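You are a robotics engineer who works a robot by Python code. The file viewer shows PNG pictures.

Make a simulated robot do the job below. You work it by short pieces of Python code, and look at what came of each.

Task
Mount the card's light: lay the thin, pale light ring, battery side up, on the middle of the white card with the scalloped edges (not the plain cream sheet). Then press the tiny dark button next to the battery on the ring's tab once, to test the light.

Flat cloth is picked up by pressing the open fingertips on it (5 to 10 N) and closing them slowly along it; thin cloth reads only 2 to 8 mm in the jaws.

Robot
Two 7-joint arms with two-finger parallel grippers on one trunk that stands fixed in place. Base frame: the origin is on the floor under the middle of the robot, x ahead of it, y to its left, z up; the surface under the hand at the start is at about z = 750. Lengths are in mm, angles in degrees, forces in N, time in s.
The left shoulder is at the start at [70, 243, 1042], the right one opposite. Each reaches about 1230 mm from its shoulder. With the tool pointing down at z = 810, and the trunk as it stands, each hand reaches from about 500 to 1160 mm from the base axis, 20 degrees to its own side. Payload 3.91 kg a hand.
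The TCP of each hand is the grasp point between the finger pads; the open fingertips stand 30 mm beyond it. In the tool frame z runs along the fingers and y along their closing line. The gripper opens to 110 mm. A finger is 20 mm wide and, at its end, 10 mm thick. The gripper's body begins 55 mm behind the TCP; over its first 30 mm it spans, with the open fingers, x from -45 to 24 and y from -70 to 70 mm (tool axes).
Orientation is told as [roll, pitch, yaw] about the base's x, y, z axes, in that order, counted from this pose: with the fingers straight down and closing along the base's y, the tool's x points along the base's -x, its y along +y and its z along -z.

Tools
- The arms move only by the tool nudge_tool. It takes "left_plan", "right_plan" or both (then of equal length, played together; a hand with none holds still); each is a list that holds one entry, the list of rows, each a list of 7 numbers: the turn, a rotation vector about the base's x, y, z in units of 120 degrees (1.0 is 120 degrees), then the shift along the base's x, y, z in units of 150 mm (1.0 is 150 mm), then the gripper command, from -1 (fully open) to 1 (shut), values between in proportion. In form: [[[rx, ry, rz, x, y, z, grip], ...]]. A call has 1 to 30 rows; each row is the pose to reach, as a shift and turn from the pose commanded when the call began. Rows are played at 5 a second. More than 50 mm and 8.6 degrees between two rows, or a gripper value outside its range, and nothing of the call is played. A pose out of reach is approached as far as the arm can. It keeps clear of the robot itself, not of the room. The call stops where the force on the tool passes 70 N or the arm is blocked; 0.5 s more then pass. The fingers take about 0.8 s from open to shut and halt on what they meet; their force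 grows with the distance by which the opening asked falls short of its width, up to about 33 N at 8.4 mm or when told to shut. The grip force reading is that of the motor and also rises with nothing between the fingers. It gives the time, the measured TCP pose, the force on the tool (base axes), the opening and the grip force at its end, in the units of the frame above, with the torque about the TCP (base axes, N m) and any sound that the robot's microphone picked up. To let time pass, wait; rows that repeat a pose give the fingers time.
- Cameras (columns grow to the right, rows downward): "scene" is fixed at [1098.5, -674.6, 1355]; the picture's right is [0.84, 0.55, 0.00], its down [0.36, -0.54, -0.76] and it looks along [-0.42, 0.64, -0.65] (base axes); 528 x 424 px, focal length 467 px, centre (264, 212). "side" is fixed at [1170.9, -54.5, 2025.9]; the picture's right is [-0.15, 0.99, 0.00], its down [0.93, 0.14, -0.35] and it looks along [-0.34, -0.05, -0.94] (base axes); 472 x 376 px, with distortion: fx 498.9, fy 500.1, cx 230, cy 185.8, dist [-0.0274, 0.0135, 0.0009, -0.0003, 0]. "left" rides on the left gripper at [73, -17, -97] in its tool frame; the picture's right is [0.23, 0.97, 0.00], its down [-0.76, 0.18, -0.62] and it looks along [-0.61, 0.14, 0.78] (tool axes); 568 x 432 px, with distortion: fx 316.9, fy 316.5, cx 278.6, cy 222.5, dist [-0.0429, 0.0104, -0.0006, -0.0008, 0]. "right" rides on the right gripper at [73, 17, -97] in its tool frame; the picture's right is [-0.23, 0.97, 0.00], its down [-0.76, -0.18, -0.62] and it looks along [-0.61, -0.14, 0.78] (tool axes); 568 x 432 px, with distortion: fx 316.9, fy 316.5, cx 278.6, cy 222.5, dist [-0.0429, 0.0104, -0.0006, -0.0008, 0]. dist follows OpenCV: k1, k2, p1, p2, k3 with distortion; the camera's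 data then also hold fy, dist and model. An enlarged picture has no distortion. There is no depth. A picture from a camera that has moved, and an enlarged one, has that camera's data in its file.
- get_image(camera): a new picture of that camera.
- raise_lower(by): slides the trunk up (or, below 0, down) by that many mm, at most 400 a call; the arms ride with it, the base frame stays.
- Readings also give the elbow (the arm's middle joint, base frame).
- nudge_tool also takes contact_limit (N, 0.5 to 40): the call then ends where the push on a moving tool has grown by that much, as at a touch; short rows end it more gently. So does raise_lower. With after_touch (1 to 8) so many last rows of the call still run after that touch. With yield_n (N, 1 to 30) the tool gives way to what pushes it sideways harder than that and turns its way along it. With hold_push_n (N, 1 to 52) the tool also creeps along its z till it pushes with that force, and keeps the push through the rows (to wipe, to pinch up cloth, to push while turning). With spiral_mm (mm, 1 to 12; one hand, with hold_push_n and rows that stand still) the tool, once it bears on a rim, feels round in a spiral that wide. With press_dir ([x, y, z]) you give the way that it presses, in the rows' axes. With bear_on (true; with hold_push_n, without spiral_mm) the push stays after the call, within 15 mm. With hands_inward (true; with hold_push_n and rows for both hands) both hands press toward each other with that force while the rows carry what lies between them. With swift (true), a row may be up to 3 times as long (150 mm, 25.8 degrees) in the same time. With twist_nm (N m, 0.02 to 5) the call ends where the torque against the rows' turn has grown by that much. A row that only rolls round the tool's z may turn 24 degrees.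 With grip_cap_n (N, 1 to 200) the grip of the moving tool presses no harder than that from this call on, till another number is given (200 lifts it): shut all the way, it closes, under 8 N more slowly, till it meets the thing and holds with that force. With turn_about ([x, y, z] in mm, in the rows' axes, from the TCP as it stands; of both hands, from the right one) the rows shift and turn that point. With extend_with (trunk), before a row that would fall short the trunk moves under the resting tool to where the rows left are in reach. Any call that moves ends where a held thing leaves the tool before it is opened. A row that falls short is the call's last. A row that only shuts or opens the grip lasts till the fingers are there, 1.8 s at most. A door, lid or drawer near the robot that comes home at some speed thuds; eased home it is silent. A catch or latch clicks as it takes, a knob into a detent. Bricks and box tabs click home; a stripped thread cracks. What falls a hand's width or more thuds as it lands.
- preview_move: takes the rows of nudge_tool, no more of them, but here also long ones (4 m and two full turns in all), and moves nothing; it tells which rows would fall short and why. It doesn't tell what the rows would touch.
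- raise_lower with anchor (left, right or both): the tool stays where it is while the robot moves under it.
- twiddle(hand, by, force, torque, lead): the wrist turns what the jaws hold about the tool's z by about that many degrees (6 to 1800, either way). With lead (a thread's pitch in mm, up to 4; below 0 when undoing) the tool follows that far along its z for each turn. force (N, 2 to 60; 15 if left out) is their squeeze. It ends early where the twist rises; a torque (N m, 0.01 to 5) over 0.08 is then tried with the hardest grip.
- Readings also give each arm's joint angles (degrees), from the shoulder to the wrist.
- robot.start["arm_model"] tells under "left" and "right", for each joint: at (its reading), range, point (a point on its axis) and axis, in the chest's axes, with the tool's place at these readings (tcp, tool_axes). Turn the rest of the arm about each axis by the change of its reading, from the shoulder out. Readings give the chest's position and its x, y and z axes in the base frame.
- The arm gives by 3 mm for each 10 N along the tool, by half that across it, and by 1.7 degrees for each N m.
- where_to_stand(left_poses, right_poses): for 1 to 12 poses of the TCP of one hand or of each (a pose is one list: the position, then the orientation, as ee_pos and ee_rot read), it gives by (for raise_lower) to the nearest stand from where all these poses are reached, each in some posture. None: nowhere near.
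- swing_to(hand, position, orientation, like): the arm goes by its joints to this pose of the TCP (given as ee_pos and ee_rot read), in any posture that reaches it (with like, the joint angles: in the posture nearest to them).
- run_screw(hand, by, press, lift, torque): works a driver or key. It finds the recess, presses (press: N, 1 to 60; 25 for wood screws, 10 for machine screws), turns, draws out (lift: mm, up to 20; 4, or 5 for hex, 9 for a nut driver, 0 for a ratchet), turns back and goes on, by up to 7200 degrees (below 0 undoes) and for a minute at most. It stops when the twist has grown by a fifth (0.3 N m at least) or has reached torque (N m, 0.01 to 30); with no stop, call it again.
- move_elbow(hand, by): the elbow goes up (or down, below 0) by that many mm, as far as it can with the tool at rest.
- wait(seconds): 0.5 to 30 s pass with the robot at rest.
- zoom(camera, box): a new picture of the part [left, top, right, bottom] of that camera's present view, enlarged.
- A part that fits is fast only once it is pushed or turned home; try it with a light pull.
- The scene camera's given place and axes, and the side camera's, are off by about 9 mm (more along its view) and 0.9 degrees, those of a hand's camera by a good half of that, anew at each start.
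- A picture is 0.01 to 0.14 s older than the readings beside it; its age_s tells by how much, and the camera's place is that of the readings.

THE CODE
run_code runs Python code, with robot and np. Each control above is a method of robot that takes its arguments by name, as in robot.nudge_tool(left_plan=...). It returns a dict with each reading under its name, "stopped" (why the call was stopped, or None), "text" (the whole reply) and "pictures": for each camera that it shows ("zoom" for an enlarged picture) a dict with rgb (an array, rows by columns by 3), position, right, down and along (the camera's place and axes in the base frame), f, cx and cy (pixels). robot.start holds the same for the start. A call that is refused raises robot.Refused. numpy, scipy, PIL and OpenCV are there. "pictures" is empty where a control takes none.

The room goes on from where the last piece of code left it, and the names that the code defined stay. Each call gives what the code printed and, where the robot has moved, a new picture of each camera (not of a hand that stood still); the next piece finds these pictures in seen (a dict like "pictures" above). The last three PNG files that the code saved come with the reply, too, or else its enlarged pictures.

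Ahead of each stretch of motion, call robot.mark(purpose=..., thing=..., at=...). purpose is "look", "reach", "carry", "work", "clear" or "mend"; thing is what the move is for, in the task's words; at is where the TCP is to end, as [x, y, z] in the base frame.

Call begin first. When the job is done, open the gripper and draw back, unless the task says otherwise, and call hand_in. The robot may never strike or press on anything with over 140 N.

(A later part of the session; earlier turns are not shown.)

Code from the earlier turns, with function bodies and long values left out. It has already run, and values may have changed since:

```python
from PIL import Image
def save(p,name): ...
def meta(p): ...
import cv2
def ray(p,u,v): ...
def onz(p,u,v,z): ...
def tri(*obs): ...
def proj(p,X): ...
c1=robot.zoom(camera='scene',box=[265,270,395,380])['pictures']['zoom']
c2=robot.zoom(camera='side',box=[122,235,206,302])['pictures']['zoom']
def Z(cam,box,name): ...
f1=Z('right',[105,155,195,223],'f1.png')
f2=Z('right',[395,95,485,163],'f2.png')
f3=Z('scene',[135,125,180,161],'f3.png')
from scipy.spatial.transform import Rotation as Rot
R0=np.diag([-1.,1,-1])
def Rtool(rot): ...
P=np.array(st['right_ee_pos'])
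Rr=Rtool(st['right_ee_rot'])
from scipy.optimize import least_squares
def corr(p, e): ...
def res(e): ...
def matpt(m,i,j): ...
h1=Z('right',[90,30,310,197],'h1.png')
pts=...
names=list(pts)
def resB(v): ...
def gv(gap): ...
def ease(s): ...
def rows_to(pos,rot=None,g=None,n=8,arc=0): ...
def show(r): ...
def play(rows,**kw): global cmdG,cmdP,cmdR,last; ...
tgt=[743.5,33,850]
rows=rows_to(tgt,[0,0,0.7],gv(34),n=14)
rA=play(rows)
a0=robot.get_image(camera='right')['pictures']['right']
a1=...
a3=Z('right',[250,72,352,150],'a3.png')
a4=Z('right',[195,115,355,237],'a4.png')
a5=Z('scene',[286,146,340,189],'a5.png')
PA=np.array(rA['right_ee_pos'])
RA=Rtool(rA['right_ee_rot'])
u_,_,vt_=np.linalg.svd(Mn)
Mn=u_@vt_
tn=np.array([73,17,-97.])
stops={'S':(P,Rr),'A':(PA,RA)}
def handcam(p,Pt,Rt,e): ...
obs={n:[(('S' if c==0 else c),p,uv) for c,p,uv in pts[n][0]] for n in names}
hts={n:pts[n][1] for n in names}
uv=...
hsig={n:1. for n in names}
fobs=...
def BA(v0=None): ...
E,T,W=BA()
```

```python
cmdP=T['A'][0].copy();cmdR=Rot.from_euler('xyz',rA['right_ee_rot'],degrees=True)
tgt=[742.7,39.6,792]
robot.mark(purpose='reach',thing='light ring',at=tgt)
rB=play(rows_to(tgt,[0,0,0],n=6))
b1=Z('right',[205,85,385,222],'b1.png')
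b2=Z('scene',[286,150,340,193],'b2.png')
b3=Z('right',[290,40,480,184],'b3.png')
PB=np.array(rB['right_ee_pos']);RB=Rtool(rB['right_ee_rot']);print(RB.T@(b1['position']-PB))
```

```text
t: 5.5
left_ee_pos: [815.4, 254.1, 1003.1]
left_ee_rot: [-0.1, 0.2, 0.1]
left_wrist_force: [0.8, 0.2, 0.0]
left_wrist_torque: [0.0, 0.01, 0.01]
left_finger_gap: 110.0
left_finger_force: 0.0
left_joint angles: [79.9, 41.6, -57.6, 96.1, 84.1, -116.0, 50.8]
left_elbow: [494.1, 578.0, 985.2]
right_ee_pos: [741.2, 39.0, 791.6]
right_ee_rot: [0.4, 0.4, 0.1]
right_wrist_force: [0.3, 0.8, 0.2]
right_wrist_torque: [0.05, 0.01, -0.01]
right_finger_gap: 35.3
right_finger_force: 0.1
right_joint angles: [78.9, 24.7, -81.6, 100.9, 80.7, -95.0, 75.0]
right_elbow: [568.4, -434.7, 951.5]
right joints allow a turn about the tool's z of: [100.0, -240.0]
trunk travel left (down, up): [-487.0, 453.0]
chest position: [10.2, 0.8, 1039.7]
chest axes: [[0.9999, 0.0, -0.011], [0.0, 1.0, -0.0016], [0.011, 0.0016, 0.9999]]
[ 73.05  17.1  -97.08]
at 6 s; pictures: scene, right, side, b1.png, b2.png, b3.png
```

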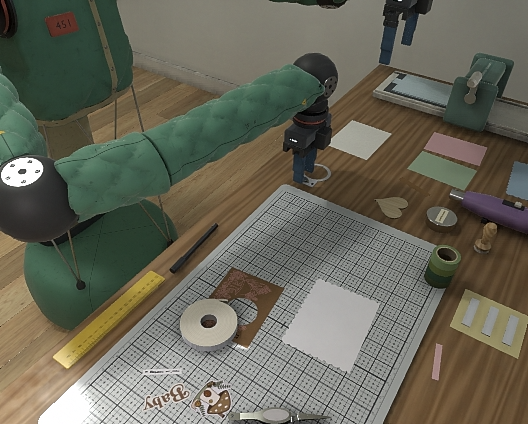

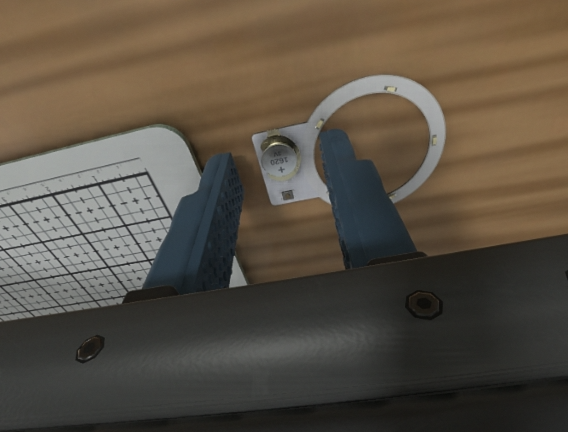

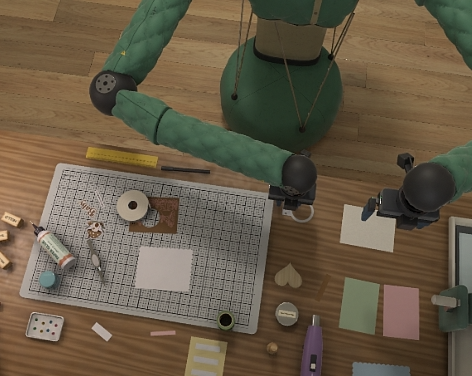

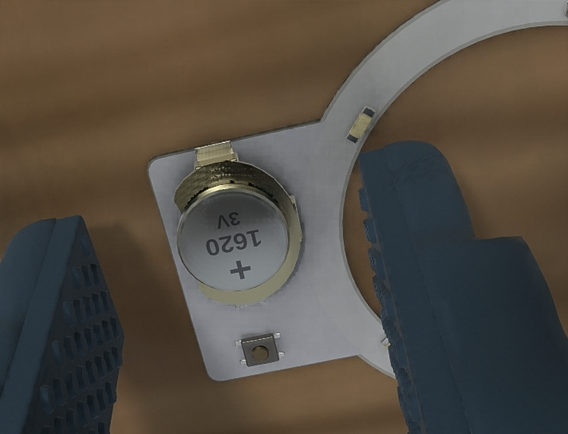

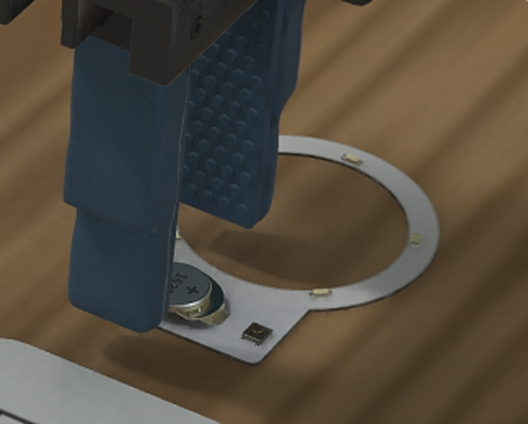

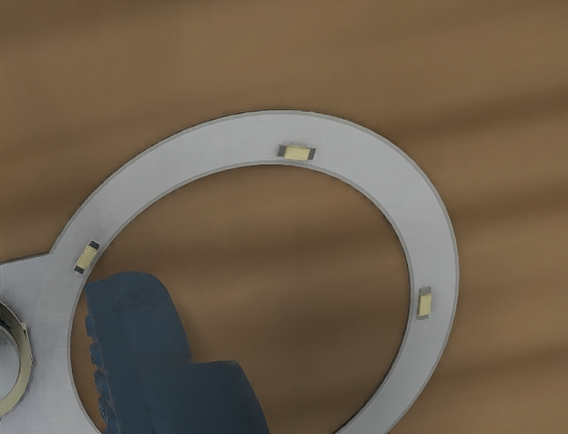

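```python
def Mc(p): return np.stack([p['right'],p['down'],p['along']],1)
print(np.round(RB.T@Mc(b1),4).tolist()); print(np.round(Rr.T@Mc(f1),4).tolist())
rt=np.array([-17,73,0.]);rt/=np.linalg.norm(rt);az=(RB.T@b1['along'])[2]
al=np.r_[-np.array([73,17.])/np.hypot(73,17)*np.sqrt(1-az*az),az];Mn=np.stack([rt,np.cross(al,rt),al],1);print(np.round(Mn,4).tolist())
def toolfrom(p):
    Rt=Mc(p)@Mn.T;u_,_,vt_=np.linalg.svd(Rt);Rt=u_@vt_;return np.array(p['position'])-Rt@tn,Rt
def eul(Rt): return Rot.from_matrix(Rt@R0).as_euler('xyz',degrees=True)
for k,p in [('S',f1),('S',h1),('A',a1),('A',a3),('B',b1),('B',b3)]:
    stops[k]=toolfrom(p);print(k,stops[k][0],eul(stops[k][1]))
for n,p,uv in [('button',b1,(260.5,353)),('batt',b1,(233,243)),('tab1',b1,(213,378)),('tab2',b1,(151,161)),('led5',b1,(361,125)),('led3',b3,(425.5,304)),('led4',b3,(296.5,154))]:
    obs[n].append(('B',p,uv))
fobs+=[(1,'B',b2,-1,1,35.3,(248,231))]
E,T,W=BA()
for n in list(W)[10:]: print(n,W[n],T['B'][1].T@(W[n]-T['B'][0]))
print(T['B'][0])
cb=handcam(b1,*T['B'],E[0])
print('battery dia',np.linalg.norm(onz(cb,178,250,W['batt'][2])-onz(cb,288,232,W['batt'][2])))
```

```text
[[-0.2272, -0.7616, -0.607], [0.9738, -0.1783, -0.1407], [-0.001, -0.6231, 0.7822]]
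[[-0.2269, -0.7613, -0.6074], [0.974, -0.1776, -0.1411], [-0.0004, -0.6235, 0.7817]]
[[-0.2268, -0.7618, -0.6068], [0.9739, -0.1774, -0.1413], [0.0, -0.623, 0.7822]]
S [ 663.51 -338.98  994.73] [ 0.01  0.06 -0.  ]
S [ 663.51 -338.98  994.73] [ 0.01  0.06 -0.  ]
A [743.83  34.54 853.53] [-0.34 -0.26  0.63]
A [743.83  34.54 853.53] [-0.34 -0.26  0.63]
B [741.18  39.17 791.68] [0.46 0.38 0.08]
B [741.18  39.17 791.68] [0.46 0.38 0.08]
E [[ 0.73 -0.03 -0.09 -0.21  6.05 13.34]
 [-0.2   0.6  -0.7  -1.25  9.05  3.04]
 [ 0.02  0.2   0.13  2.01  5.72  2.13]] table 750.557124051246 hw 9.658187558571612 dl 0.6947108062575178 D [[-0.06  0.07  0.01  0.06 -0.14 -1.1 ]
 [ 0.04  0.01 -0.    0.02  0.09  0.17]
 [ 0.01 -0.01 -0.02 -0.14  0.06  0.85]] max 1.5817311219254861 cost 13.835142498536776
button [763.7   38.6  752.97] [-22.92  -0.98  39.42]
batt [742.48  39.06 756.65] [-1.68 -0.46 35.88]
tab1 [767.96  29.76 751.01] [-27.18  -9.83  41.28]
tab2 [730.51  30.   751.21] [10.27 -9.55 41.32]
led1 [768.11  59.2  752.33] [-27.36  19.61  40.2 ]
led2 [776.16  88.42 752.33] [-35.43  48.82  40.38]
led3 [750.28 107.59 752.38] [-9.58 68.02 40.65]
led4 [723.88  88.84 752.83] [16.84 49.3  40.22]
led5 [731.73  59.27 752.58] [ 9.02 19.72 40.18]
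[741.03  39.24 792.54]
battery dia 15.656142375400124
at 6 s; pictures: none, as the robot has not moved
```

```python
def sync(p):
    global cmdP,cmdR
    cmdP,Rt=toolfrom(p);cmdR=Rot.from_matrix(Rt@R0)
sync(b1)
tgt=cmdP+[1.3,-0.3,-10]
robot.mark(purpose='reach',thing='light ring',at=[float(x) for x in tgt])
rC=play(rows_to(tgt,[0.1,0.1,0],gv(28),n=4),contact_limit=3)
d1=Z('right',[205,95,385,232],'d1.png')
d2=Z('scene',[286,150,340,193],'d2.png')
d3=Z('right',[290,50,480,194],'d3.png')
print(toolfrom(d1)[0],eul(toolfrom(d1)[1]))
```

```text
t: 7.9
left_ee_pos: [815.3, 254.3, 1003.2]
left_ee_rot: [-0.1, 0.2, 0.1]
left_wrist_force: [0.4, 0.1, -0.1]
left_wrist_torque: [0.0, 0.01, -0.01]
left_finger_gap: 110.0
left_finger_force: 0.1
left_joint angles: [79.9, 41.6, -57.6, 96.1, 84.1, -116.0, 50.8]
left_elbow: [494.1, 578.0, 985.2]
right_ee_pos: [741.5, 40.4, 781.6]
right_ee_rot: [-0.2, 0.2, 0.3]
right_wrist_force: [-1.3, 0.7, 1.0]
right_wrist_torque: [0.01, 0.04, 0.0]
right_finger_gap: 29.1
right_finger_force: 0.4
right_joint angles: [79.0, 24.6, -82.7, 100.6, 80.3, -94.3, 74.9]
right_elbow: [566.6, -434.4, 947.6]
right joints allow a turn about the tool's z of: [100.0, -240.0]
trunk travel left (down, up): [-486.0, 454.0]
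chest position: [9.9, 0.9, 1040.0]
chest axes: [[0.9999, 0.0, -0.0107], [0.0, 1.0, -0.0017], [0.0107, 0.0017, 0.9999]]
stopped in row 4 (right hand): the force on the tool changed by as much as was asked; the commanded pose now lies on the row's line, as far along as the tool got
[743.49  39.9  782.15] [-0.2   0.32  0.1 ]
at 8 s; pictures: scene, right, side, d1.png, d2.png, d3.png
```

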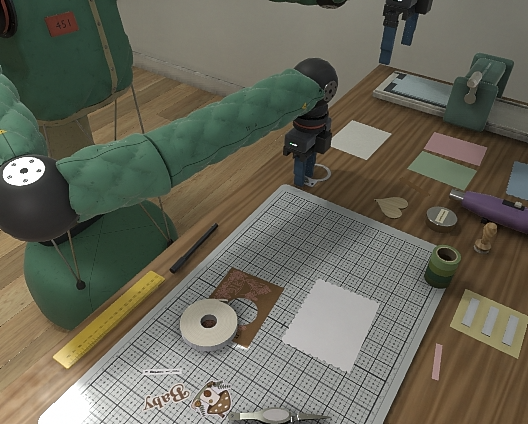

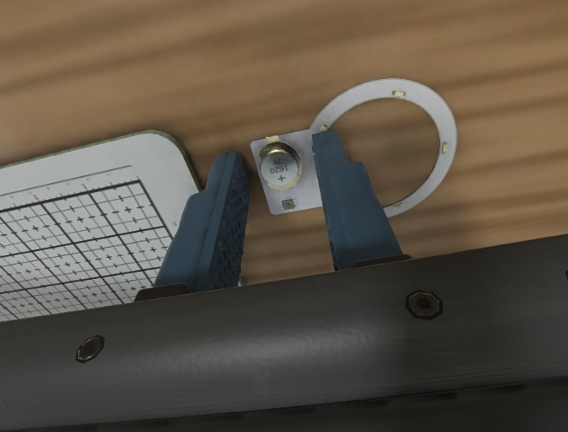

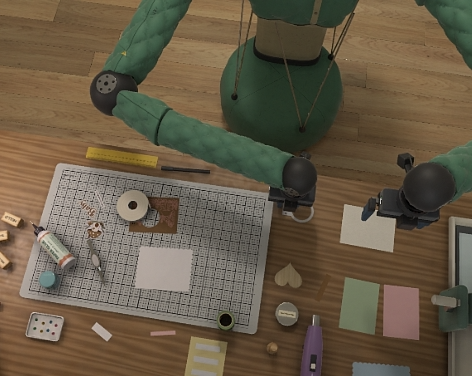

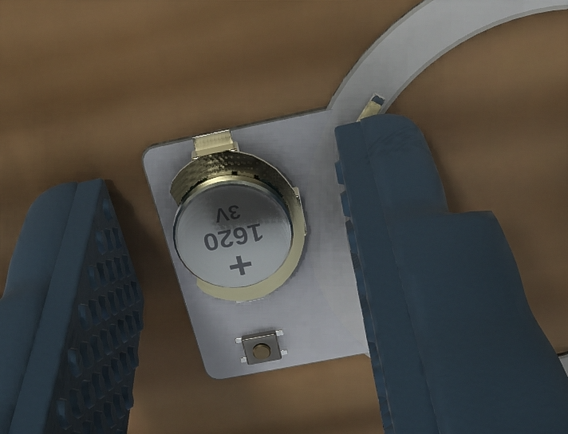

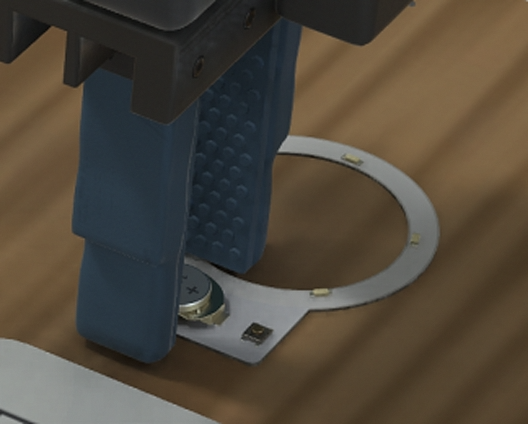

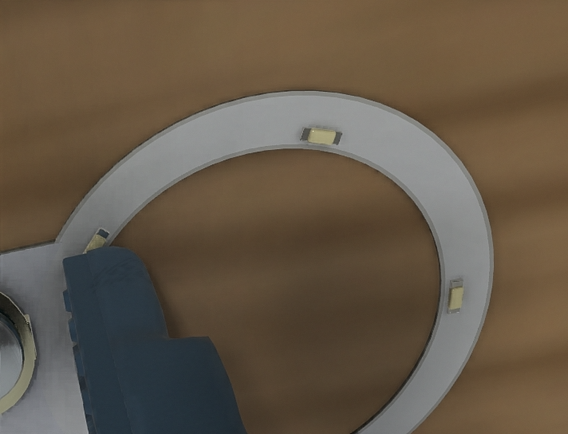

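```python
sync(d1)
robot.mark(purpose='reach',thing='light ring',at=[float(x) for x in cmdP+[0,0,.4]])
rD=play([[0,0,0,0,0,0.4/150,gv(22)],[0,0,0,0,0,0.4/150,1.0]],grip_cap_n=12)
e1=Z('right',[205,95,385,232],'e1.png')
e2=Z('scene',[286,150,340,193],'e2.png')
print(toolfrom(e1)[0],eul(toolfrom(e1)[1]))
```

```text
t: 9.6
left_ee_pos: [815.4, 254.0, 1003.2]
left_ee_rot: [-0.1, 0.2, 0.1]
left_wrist_force: [0.4, -0.5, 0.0]
left_wrist_torque: [0.01, 0.02, -0.01]
left_finger_gap: 110.0
left_finger_force: 0.1
left_joint angles: [79.9, 41.6, -57.6, 96.1, 84.1, -116.0, 50.9]
left_elbow: [494.1, 578.0, 985.2]
right_ee_pos: [741.2, 40.3, 782.2]
right_ee_rot: [0.2, 0.3, 0.1]
right_wrist_force: [-1.5, 2.5, -0.4]
right_wrist_torque: [0.07, 0.03, 0.0]
right_finger_gap: 16.0
right_finger_force: 9.7
right_joint angles: [78.9, 24.6, -82.6, 100.7, 80.4, -94.2, 74.8]
right_elbow: [569.4, -435.2, 946.8]
right joints allow a turn about the tool's z of: [100.0, -240.0]
trunk travel left (down, up): [-486.0, 454.0]
chest position: [10.0, 1.1, 1039.9]
chest axes: [[0.9999, 0.0, -0.0109], [0.0, 1.0, -0.0019], [0.0109, 0.0019, 0.9999]]
[740.89  41.03 782.05] [0.13 0.4  0.25]
at 10 s; pictures: scene, right, side, e1.png, e2.png
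```

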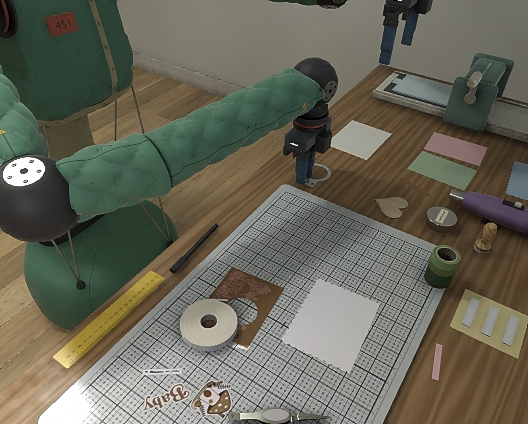

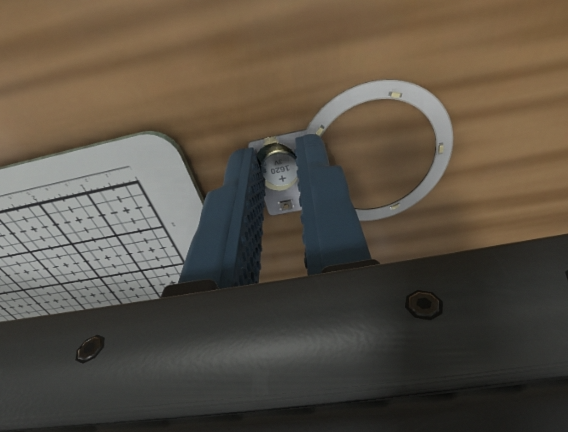

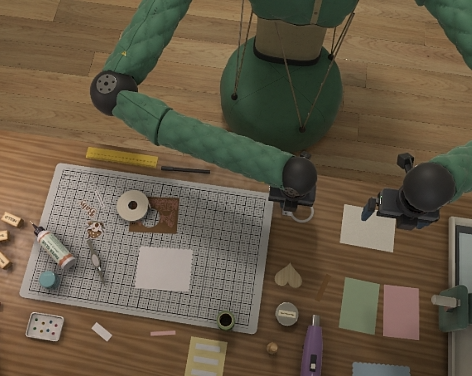

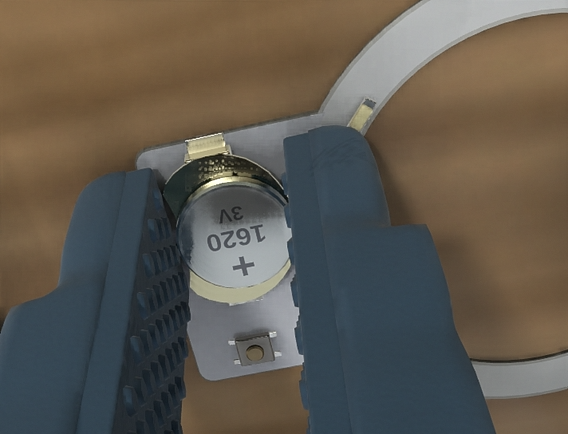

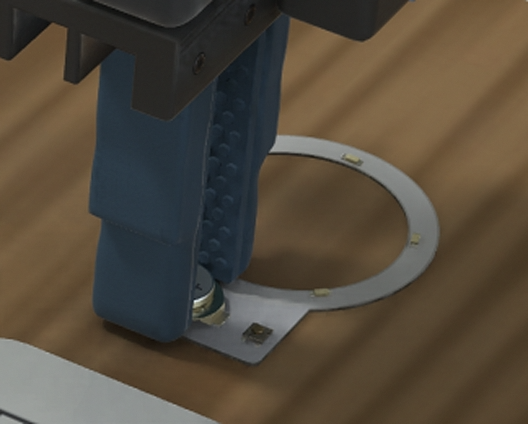

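```python
def ortho(p,c,half,z,s=3):
    n=int(2*half*s);g=(np.arange(n)+.5)/s-half
    XX,YY=np.meshgrid(c[0]+g,c[1]+g,indexing='ij')
    uv=proj(p,np.stack([XX.ravel(),YY.ravel(),np.full(XX.size,z)],1)).astype(np.float32)
    return cv2.remap(np.asarray(p['rgb']).astype(np.uint8),uv[:,0].reshape(n,n),uv[:,1].reshape(n,n),cv2.INTER_LINEAR)
def cardrect(o,c,half,s=3):
    g=cv2.GaussianBlur(o,(0,0),1).astype(np.float32)
    gr=g.mean(2);sd=np.sqrt(np.maximum(cv2.blur(gr*gr,(5,5))-cv2.blur(gr,(5,5))**2,0))
    m=cv2.morphologyEx((sd<2.5).astype(np.uint8),cv2.MORPH_OPEN,cv2.getStructuringElement(cv2.MORPH_ELLIPSE,(21,21)))
    _,l=cv2.connectedComponents(m);k=l[l.shape[0]//2,l.shape[1]//2];ij=np.argwhere(l==k).astype(np.float32)
    (a,b),(w,h),an=cv2.minAreaRect(ij);return c[0]+(a+.5)/s-half,c[1]+(b+.5)/s-half,w/s,h/s,an
zc=W['fold-'][2]
for p,e in((c1,E[1]),(c2,E[2])):
    o=ortho(corr(p,e),(957,-253),100,zc);print(cardrect(o,(957,-253),100),zc)
print(W['fold-'],W['fold+'],np.mean([W['led%d'%i] for i in range(1,6)],0)-W['batt'])
cmdP=np.array([741.5,40.2,782.1]);cmdR=Rot.from_euler('xyz',[0.1,0.3,0.15],degrees=True)
tgt=cmdP+[3,-4,25]
robot.mark(purpose='carry',thing='light ring',at=[float(x) for x in tgt])
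rE=play([[0,0,0,0,0,3/150,1.],[0,0,0,0,0,10/150,1.],[0,0,0,1/150,-1/150,19/150,1.],[0,0,0,3/150,-4/150,25/150,1.]])
e3=Z('right',[205,95,385,232],'e3.png')
e4=Z('scene',[286,146,346,194],'e4.png')
```

```text
(956.990234375, -252.23839314778644, 106.79681396484375, 139.09738159179688, 4.780884265899658) 753.4918919568644
(956.6667073567708, -252.57185872395831, 106.54641723632812, 138.19388834635416, 4.792034149169922) 753.4918919568644
[1016.72 -317.47  753.49] [1005.19 -178.11  753.49] [ 7.55 41.6  -4.16]
t: 11.0
left_ee_pos: [815.4, 254.3, 1003.1]
left_ee_rot: [-0.1, 0.2, 0.1]
left_wrist_force: [-0.1, 0.4, -0.2]
left_wrist_torque: [0.02, 0.01, 0.0]
left_finger_gap: 110.0
left_finger_force: 0.1
left_joint angles: [79.9, 41.6, -57.6, 96.1, 84.1, -116.0, 50.8]
left_elbow: [494.1, 578.0, 985.2]
right_ee_pos: [744.0, 36.2, 806.3]
right_ee_rot: [0.0, 0.4, 0.2]
right_wrist_force: [-0.5, 0.2, 0.2]
right_wrist_torque: [0.01, -0.01, -0.02]
right_finger_gap: 16.0
right_finger_force: 10.1
right_joint angles: [80.1, 24.8, -81.4, 100.8, 81.7, -95.8, 74.7]
right_elbow: [568.5, -436.8, 958.4]
right joints allow a turn about the tool's z of: [100.0, -240.0]
trunk travel left (down, up): [-486.0, 454.0]
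chest position: [10.1, 0.9, 1039.9]
chest axes: [[0.9999, 0.0, -0.0109], [0.0, 1.0, -0.0017], [0.0109, 0.0017, 0.9999]]
at 11 s; pictures: scene, right, side, e3.png, e4.png
```

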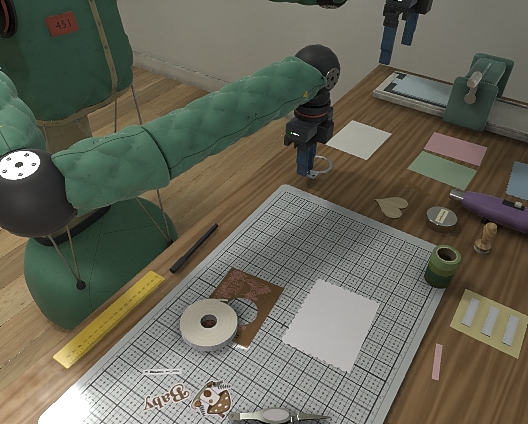

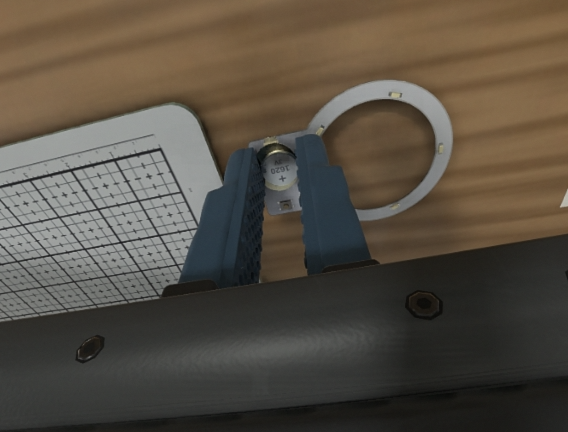

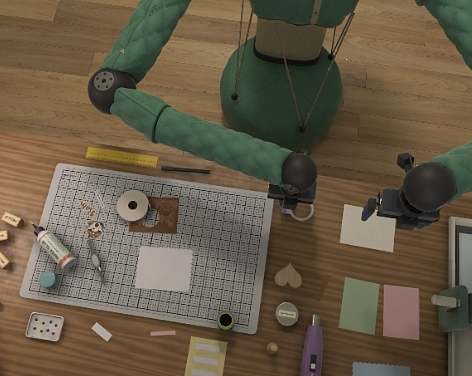

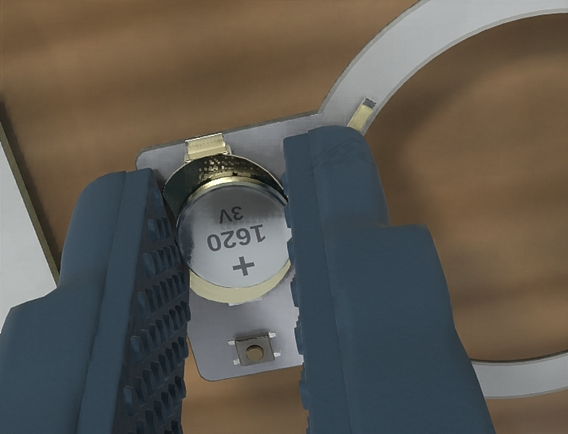

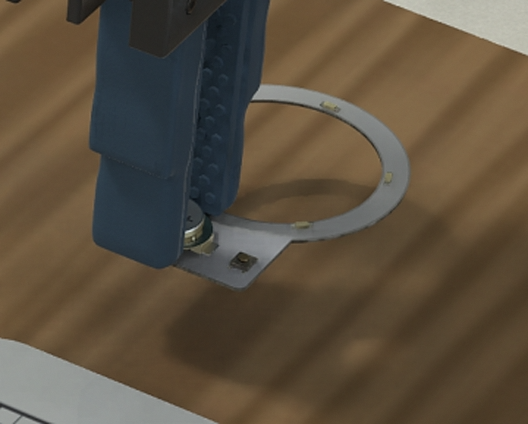

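```python
tgt=[951.7,-292.4,799]
rows=rows_to(tgt,[0.1,0.3,5.0],n=14,arc=25)
pv=robot.preview_move(right_plan=[rows]);print(pv['text'])
assert 'every row is in reach' in pv['text']
robot.mark(purpose='carry',thing='light ring',at=tgt)
rF=play(rows)
k1=Z('right',[180,20,520,278],'k1.png')
k2=Z('scene',[265,270,395,380],'k2.png')
k3=Z('right',[205,95,385,232],'k3.png')
print(toolfrom(k1)[0],eul(toolfrom(k1)[1]))
```

```text
every row is in reach
t: 14.7
left_ee_pos: [816.1, 253.2, 1003.2]
left_ee_rot: [0.0, 0.2, 0.1]
left_wrist_force: [-0.6, -0.4, -1.0]
left_wrist_torque: [-0.01, 0.03, 0.03]
left_finger_gap: 110.0
left_finger_force: 0.0
left_joint angles: [79.9, 41.7, -57.5, 96.1, 84.1, -115.9, 50.8]
left_elbow: [488.1, 579.2, 986.6]
right_ee_pos: [952.4, -292.9, 798.9]
right_ee_rot: [-0.1, 0.0, 4.7]
right_wrist_force: [-0.5, -0.6, -0.7]
right_wrist_torque: [0.03, -0.01, 0.01]
right_finger_gap: 16.0
right_finger_force: 10.2
right_joint angles: [81.2, 38.5, -79.5, 74.5, 81.7, -92.4, 30.5]
right_elbow: [512.6, -550.9, 979.0]
right joints allow a turn about the tool's z of: [140.0, -200.0]
trunk travel left (down, up): [-486.0, 454.0]
chest position: [10.6, -0.0, 1041.3]
chest axes: [[0.9999, 0.0, -0.0113], [0.0, 1.0, 0.0], [0.0113, 0.0, 0.9999]]
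[ 951.44 -293.19  798.3 ] [-0.01  0.    4.69]
at 15 s; pictures: scene, right, side, k1.png, k2.png, k3.png
```

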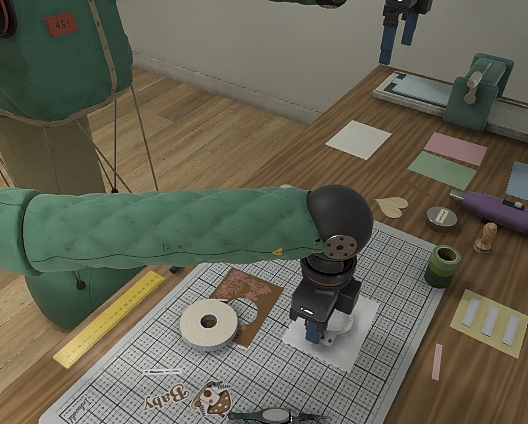

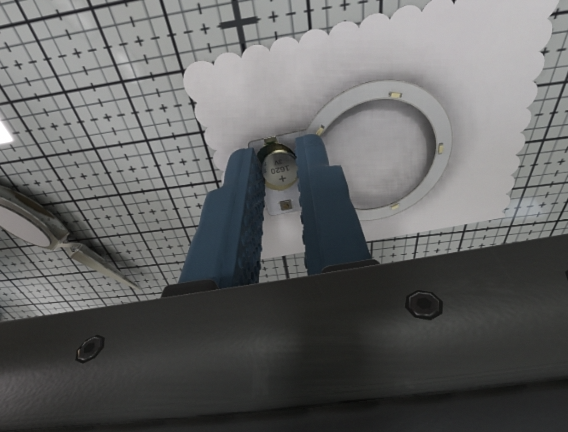

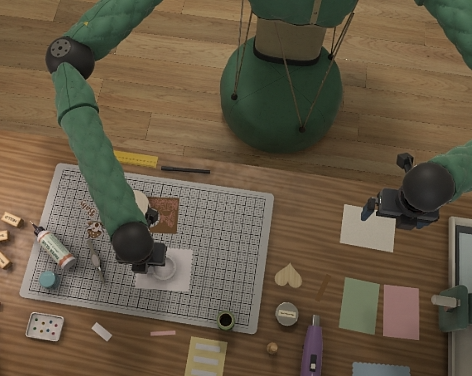

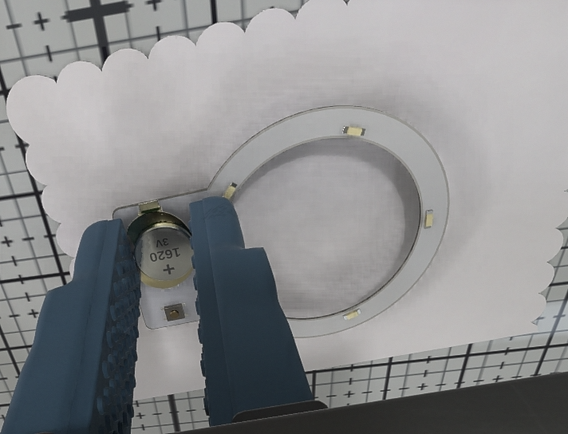

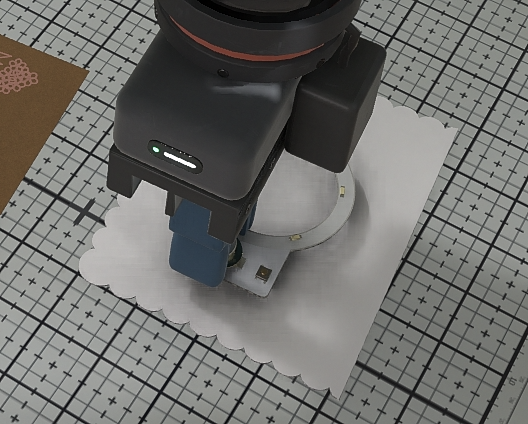

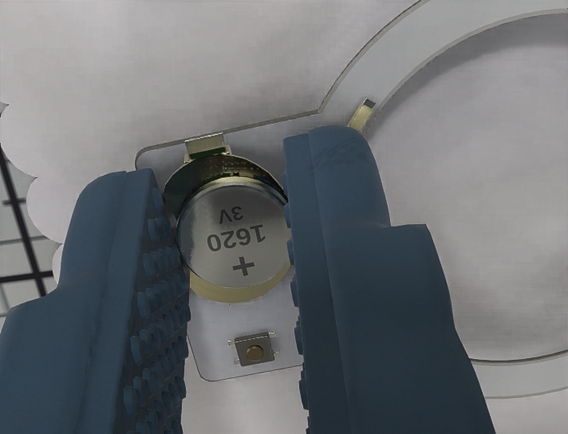

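```python
PF=(np.array(rF['right_ee_pos'])+toolfrom(k1)[0])/2;RF=toolfrom(k1)[1]
ck=handcam(k1,PF,RF,E[0])
for n,uv in [('fold+',(539,331)),('notch-',(56,81)),('cross',(99,12))]:
    print(n,onz(ck,*uv,W[n][2]),W[n])
zl=PF[2]-30
L=np.array([onz(ck,*uv,zl) for uv in [(355,131),(429,218),(351,315),(231,191)]])
c=least_squares(lambda v:np.linalg.norm(L[:,:2]-v[:2],axis=1)-v[2],[955,-250,27]).x;print('ring centre',c,'TCP',PF)
print('button',onz(handcam(k3,PF,RF,E[0]),255,353,PF[2]-29.5))
```

```text
fold+ [1008.55 -176.63  753.49] [1005.19 -178.11  753.49]
notch- [ 912.89 -313.43  753.82] [ 910.33 -311.83  753.82]
cross [ 900.78 -300.25  753.04] [ 898.23 -298.94  753.04]
ring centre [ 956.42 -253.3    27.09] TCP [ 951.92 -293.04  798.6 ]
button [ 973.79 -293.08  769.1 ]
at 15 s; pictures: none, as the robot has not moved
```

```python
cmdP=PF.copy();cmdR=Rot.from_matrix(RF@R0)
d=np.array([1.7,2.5,0])
rows=[[0,0,0]+list((d*s+[0,0,-z])/150)+[1.] for s,z in [(.4,3),(.8,7),(1,9.5),(1,11),(1,12.2),(1,13.4),(1,14.6),(1,15.8),(1,17),(1,18)]]
rows=[[float(x) for x in r] for r in rows]
robot.mark(purpose='carry',thing='light ring',at=[953.6,-290.5,784])
rG=play(rows,contact_limit=3)
l1=Z('right',[180,20,520,278],'l1.png')
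l2=Z('scene',[295,300,370,360],'l2.png')
print(toolfrom(l1)[0],eul(toolfrom(l1)[1]))
```

```text
t: 16.6
left_ee_pos: [816.1, 253.1, 1003.2]
left_ee_rot: [0.0, 0.2, 0.1]
left_wrist_force: [-0.1, 0.2, 0.1]
left_wrist_torque: [0.0, 0.02, -0.02]
left_finger_gap: 110.0
left_finger_force: 0.1
left_joint angles: [79.9, 41.7, -57.5, 96.1, 84.1, -115.9, 50.8]
left_elbow: [493.2, 579.0, 984.5]
right_ee_pos: [954.0, -290.4, 788.9]
right_ee_rot: [0.0, 0.0, 4.6]
right_wrist_force: [-0.9, -0.3, -0.3]
right_wrist_torque: [-0.04, -0.02, 0.01]
right_finger_gap: 16.0
right_finger_force: 9.5
right_joint angles: [80.6, 38.1, -79.5, 74.1, 81.2, -91.9, 30.5]
right_elbow: [512.0, -547.0, 975.3]
right joints allow a turn about the tool's z of: [140.0, -200.0]
trunk travel left (down, up): [-486.0, 454.0]
chest position: [10.6, -0.0, 1041.3]
chest axes: [[0.9999, 0.0, -0.0113], [0.0, 1.0, 0.0], [0.0113, 0.0, 0.9999]]
stopped in row 7 (right hand): the force on the tool changed by as much as was asked; the commanded pose now lies on the row's line, as far along as the tool got
[ 953.   -288.8   789.22] [ 0.03 -0.1   4.62]
at 17 s; pictures: scene, right, side, l1.png, l2.png
```

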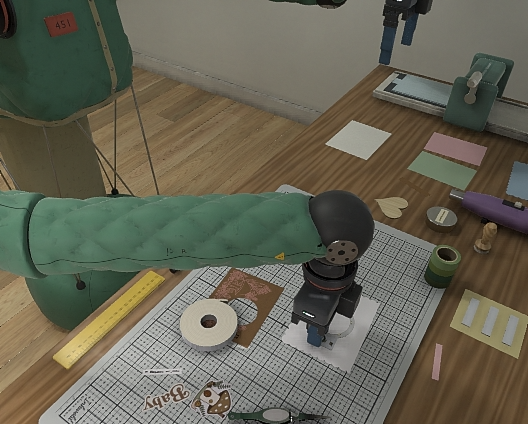

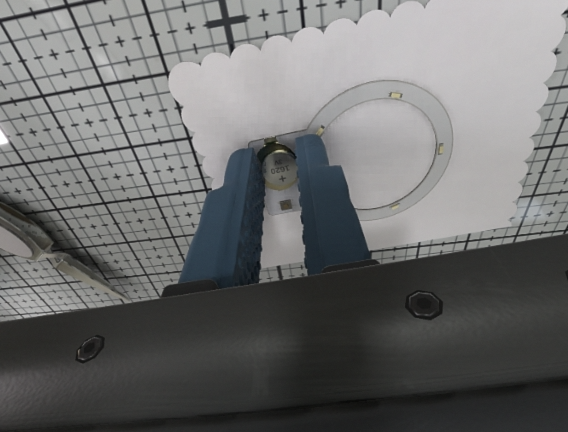

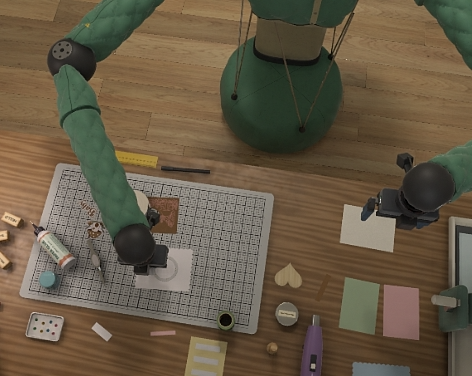

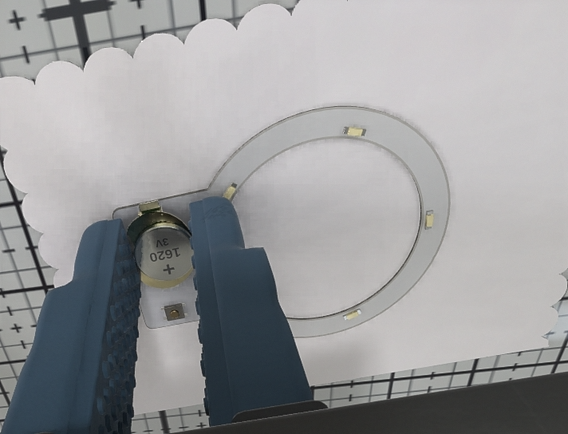

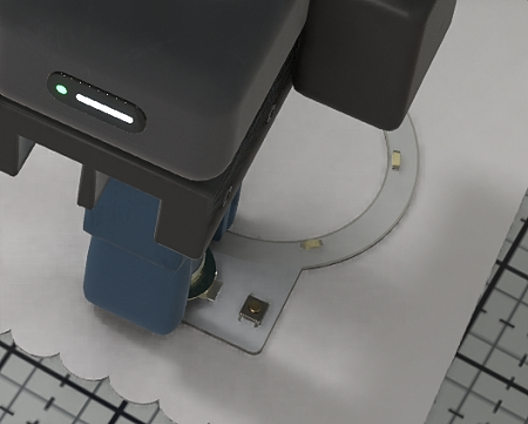

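```python
PG=np.array([953.6,-290.2,789.0]);RG=toolfrom(l1)[1]
l3=Z('right',[468,170,568,246],'l3.png')
cl=handcam(l1,PG,RG,E[0]);cl3=handcam(l3,PG,RG,E[0])
print('notch- stereo',tri((cl,35,82),(corr(c1,E[1]),93,247)))
print('cross stereo',tri((cl,79,11),(corr(c1,E[1]),85,210)))
print('tab corner stereo',tri((cl,148,327),(corr(l2,E[1]),258,353)))
print('button stereo',tri((cl,174.5,313),(corr(l2,E[1]),254,308)))
print('led2 stereo',tri((cl,352,315),(corr(l2,E[1]),396,159)))
l4=Z('scene',[316,332,346,356],'l4.png')
```

```text
notch- stereo (array([ 911.43, -312.94,  755.96]), [0.8, 0.8])
cross stereo (array([ 900.04, -300.17,  756.11]), [0.9, 0.9])
tab corner stereo (array([ 980.52, -299.33,  756.51]), [0.6, 0.6])
button stereo (array([ 975.4 , -290.96,  758.04]), [0.9, 0.9])
led2 stereo (array([ 983.73, -240.58,  758.13]), [0.7, 0.7])
at 17 s; pictures: l3.png, l4.png
```

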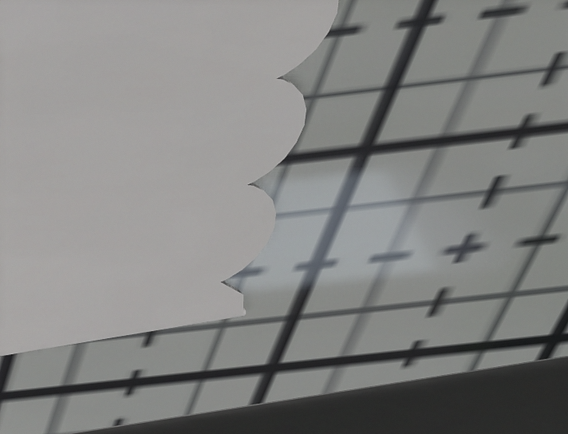

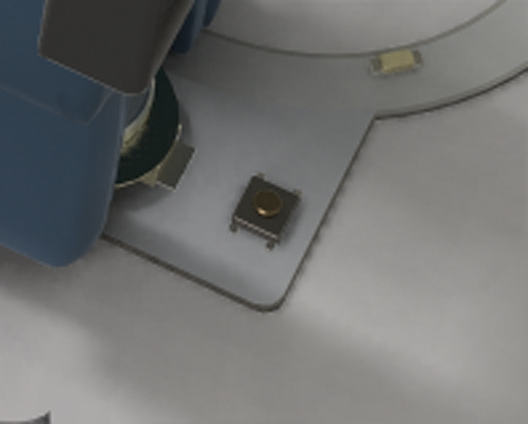

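```python
cmdP=PG.copy();cmdR=Rot.from_matrix(RG@R0)
def row(dx,dy,dz,g): return [0.,0.,0.,dx/150,dy/150,dz/150,float(g)]
robot.mark(purpose='clear',thing='light ring',at=[954.6,-290.2,801])
rH=play([row(0,0,0,gv(25)),row(0,0,1,gv(25)),row(0,0,6,gv(25)),row(1,0,12,gv(25))])
n1=Z('right',[205,85,385,222],'n1.png')
n2=Z('scene',[295,300,370,360],'n2.png')
```

```text
t: 18.0
left_ee_pos: [816.0, 253.2, 1003.3]
left_ee_rot: [0.0, 0.2, 0.1]
left_wrist_force: [-0.7, 0.3, 0.7]
left_wrist_torque: [0.01, 0.01, 0.02]
left_finger_gap: 110.0
left_finger_force: 0.1
left_joint angles: [79.9, 41.7, -57.5, 96.2, 84.1, -115.9, 50.8]
left_elbow: [491.2, 577.6, 985.2]
right_ee_pos: [953.9, -291.3, 801.4]
right_ee_rot: [0.0, 0.0, 4.6]
right_wrist_force: [-0.5, -0.3, 0.4]
right_wrist_torque: [-0.02, -0.04, -0.03]
right_finger_gap: 24.6
right_finger_force: 0.1
right_joint angles: [81.2, 38.0, -79.1, 74.0, 81.5, -92.7, 30.4]
right_elbow: [512.4, -545.4, 978.9]
right joints allow a turn about the tool's z of: [140.0, -200.0]
trunk travel left (down, up): [-486.0, 454.0]
chest position: [10.6, 0.1, 1041.3]
chest axes: [[0.9999, 0.0, -0.0112], [0.0, 1.0, -0.0001], [0.0112, 0.0001, 0.9999]]
at 18 s; pictures: scene, right, side, n1.png, n2.png
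```

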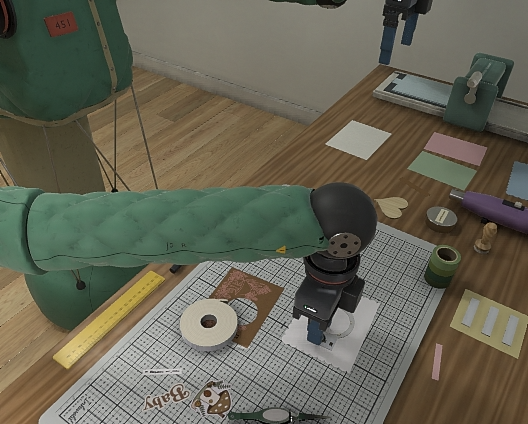

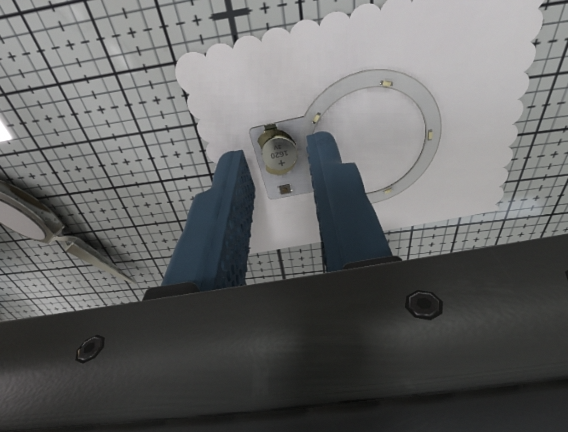

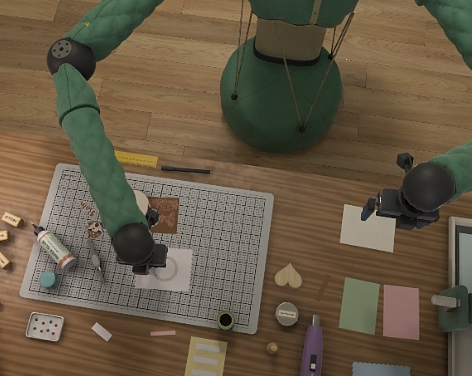

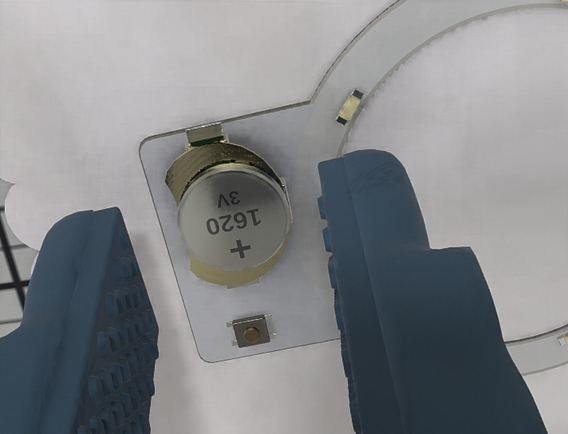

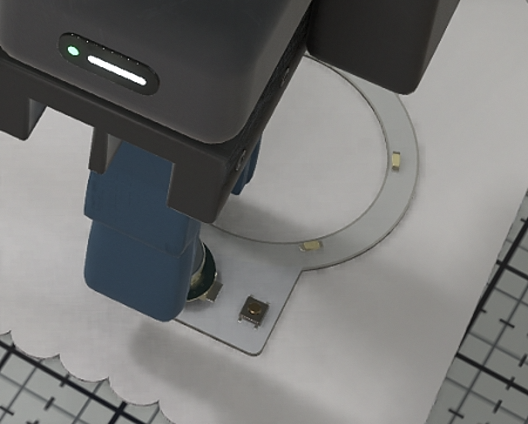

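```python
n3=Z('right',[290,50,480,194],'n3.png')
def ringfit(cam_obs):
    b=W['button']
    def f(v):
        Rz=Rot.from_euler('z',v[3],degrees=True).as_matrix()
        return np.concatenate([proj(c,v[:3]+Rz@(W[n]-b))[0]-uv for c,n,uv in cam_obs])
    s=least_squares(f,[975,-291,758,5]);print('res',s.fun);return s.x
def led(p,uv,r=22):
    im=np.asarray(p['rgb']).astype(float);u,v=int(uv[0]),int(uv[1]);u0,v0=max(u-r,0),max(v-r,0);w=im[v0:v+r,u0:u+r]
    m=((w[...,0]+w[...,1])/2-w[...,2]>18)&(w[...,0]>110);ij=np.argwhere(m).mean(0);return np.array([u0+ij[1]+.5,v0+ij[0]+.5])
PH=cmdP.copy();RH=toolfrom(n1)[1];print(PH,toolfrom(n1)[0])
cn=handcam(n1,PH,RH,E[0]);cn3=handcam(n3,PH,RH,E[0])
o=[(cn,'button',(251,335)),(cn,'batt',(233.5,221)),(cn,'tab1',(203,360)),(cn,'tab2',(141.5,141.5)),(cn,'led5',(350,107)),(cn3,'led4',led(n3,(291,98))),(cn3,'led3',led(n3,(424,252)))]
v=ringfit(o);print('button',v,'from TCP',v[:3]-PH)
BTN=v[:3].copy();Rz=Rot.from_euler('z',4.6,degrees=True).as_matrix()
tgt=BTN+Rz@[4.5,-3,30+6];print(tgt)
```

```text
[ 954.6 -290.2  801. ] [ 955.69 -289.53  800.06]
res [ 1.86 -1.91 -8.54  1.13  2.28 -1.39  1.64  0.13  1.84  0.48  0.22  1.28
  1.13 -0.18]
button [ 976.   -290.38  758.      4.47] from TCP [ 21.4   -0.18 -43.  ]
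[ 980.73 -293.01  794.  ]
at 18 s; pictures: n3.png
```

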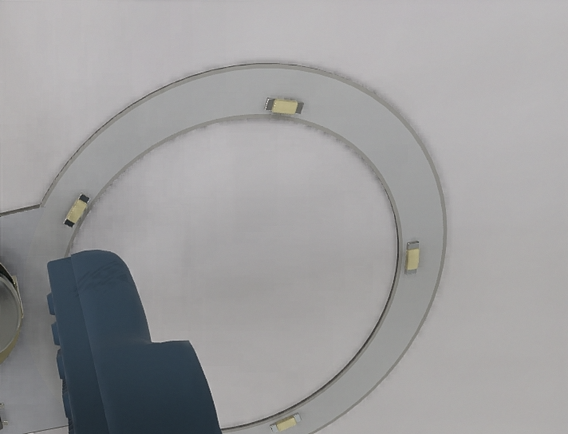

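```python
n4=Z('right',[240,115,330,183],'n4.png')
def ortho2(p,origin,yaw,z,half=22,s=12):
    n=int(2*half*s);g=(np.arange(n)+.5)/s-half
    XX,YY=np.meshgrid(g,g,indexing='ij');Rz=Rot.from_euler('z',yaw,degrees=True).as_matrix()
    X=np.stack([XX.ravel()-14,YY.ravel(),np.full(XX.size,z)],1)@Rz.T+origin
    uv=proj(p,X).astype(np.float32)
    return cv2.remap(np.asarray(p['rgb']).astype(np.uint8),uv[:,0].reshape(n,n),uv[:,1].reshape(n,n),cv2.INTER_CUBIC)
im=np.hstack([ortho2(cb,W['button'],0,0),ortho2(cn,BTN,v[3],0)]);Image.fromarray(im).save('cmp.png')
```

```text
at 18 s; pictures: n4.png, cmp.png
```

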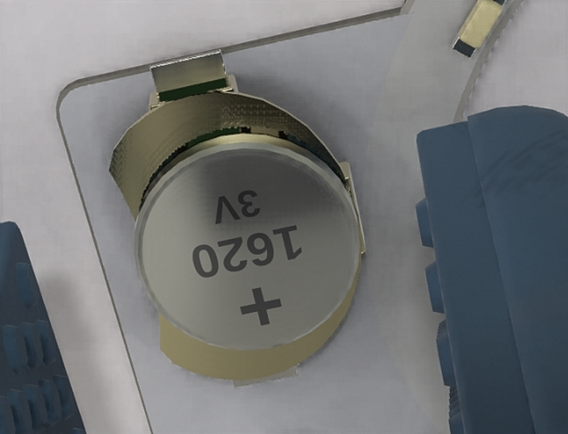

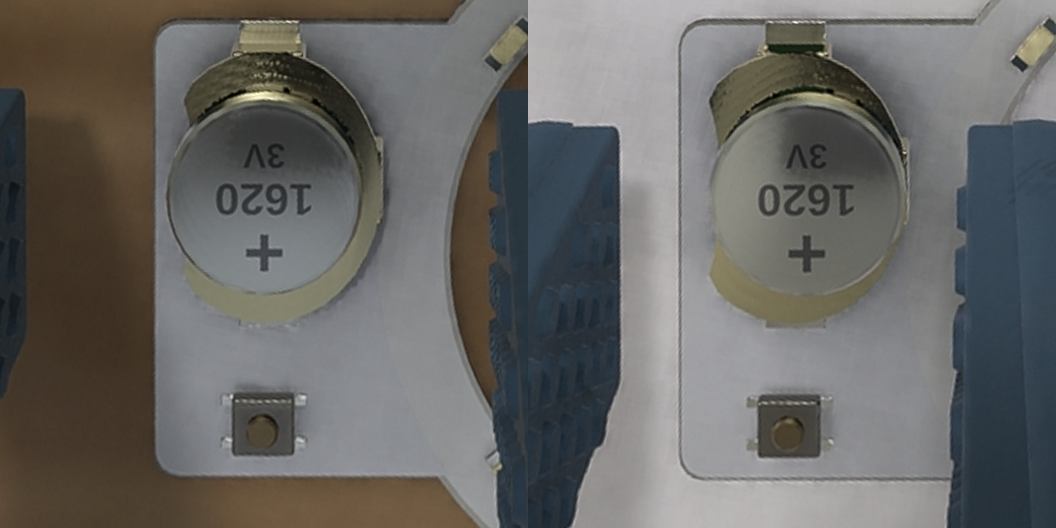

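```python
o=[x for x in o if x[1]!='batt'];v=ringfit(o);BTN=v[:3].copy();print(v)
tgt=BTN+Rz@[4.5,-3,30+6]
d=tgt-cmdP
robot.mark(purpose='reach',thing='button on the ring\'s tab',at=[float(x) for x in tgt])
rI=play([row(d[0]*s,d[1]*s,d[2]*h,g) for s,h,g in [(.12,0,gv(19)),(.4,.03,gv(10)),(.72,.2,1),(.93,.6,1),(1,1,1)]])
p1=Z('right',[205,45,385,182],'p1.png')
p2=Z('scene',[305,310,365,358],'p2.png')
p3=Z('right',[290,0,480,144],'p3.png')
print(cmdP,toolfrom(p1)[0],eul(toolfrom(p1)[1]))
```

```text
res [ 0.01 -1.08  0.31 -0.49 -0.92  0.23  0.14  0.42 -0.48  0.72  1.06 -0.02]
[ 975.74 -290.64  758.6     4.47]
t: 19.4
left_ee_pos: [815.9, 253.3, 1003.4]
left_ee_rot: [0.0, 0.2, 0.1]
left_wrist_force: [0.3, -0.6, 0.0]
left_wrist_torque: [-0.01, 0.0, -0.01]
left_finger_gap: 110.0
left_finger_force: 0.1
left_joint angles: [79.9, 41.7, -57.5, 96.2, 84.1, -115.9, 50.8]
left_elbow: [491.2, 577.6, 985.2]
right_ee_pos: [981.2, -294.2, 794.4]
right_ee_rot: [-0.2, 0.2, 5.0]
right_wrist_force: [-0.3, 1.0, 0.2]
right_wrist_torque: [0.05, 0.0, 0.02]
right_finger_gap: 3.2
right_finger_force: 0.0
right_joint angles: [81.2, 35.5, -79.0, 68.4, 80.8, -92.4, 27.0]
right_elbow: [527.3, -526.3, 976.8]
right joints allow a turn about the tool's z of: [150.0, -190.0]
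trunk travel left (down, up): [-486.0, 454.0]
chest position: [10.7, -0.0, 1041.3]
chest axes: [[0.9999, 0.0001, -0.0113], [-0.0001, 1.0, 0.0], [0.0113, 0.0, 0.9999]]
[ 980.47 -293.27  794.6 ] [ 981.2  -293.04  794.37] [-0.04 -0.05  5.07]
at 19 s; pictures: scene, right, side, p1.png, p2.png, p3.png
```

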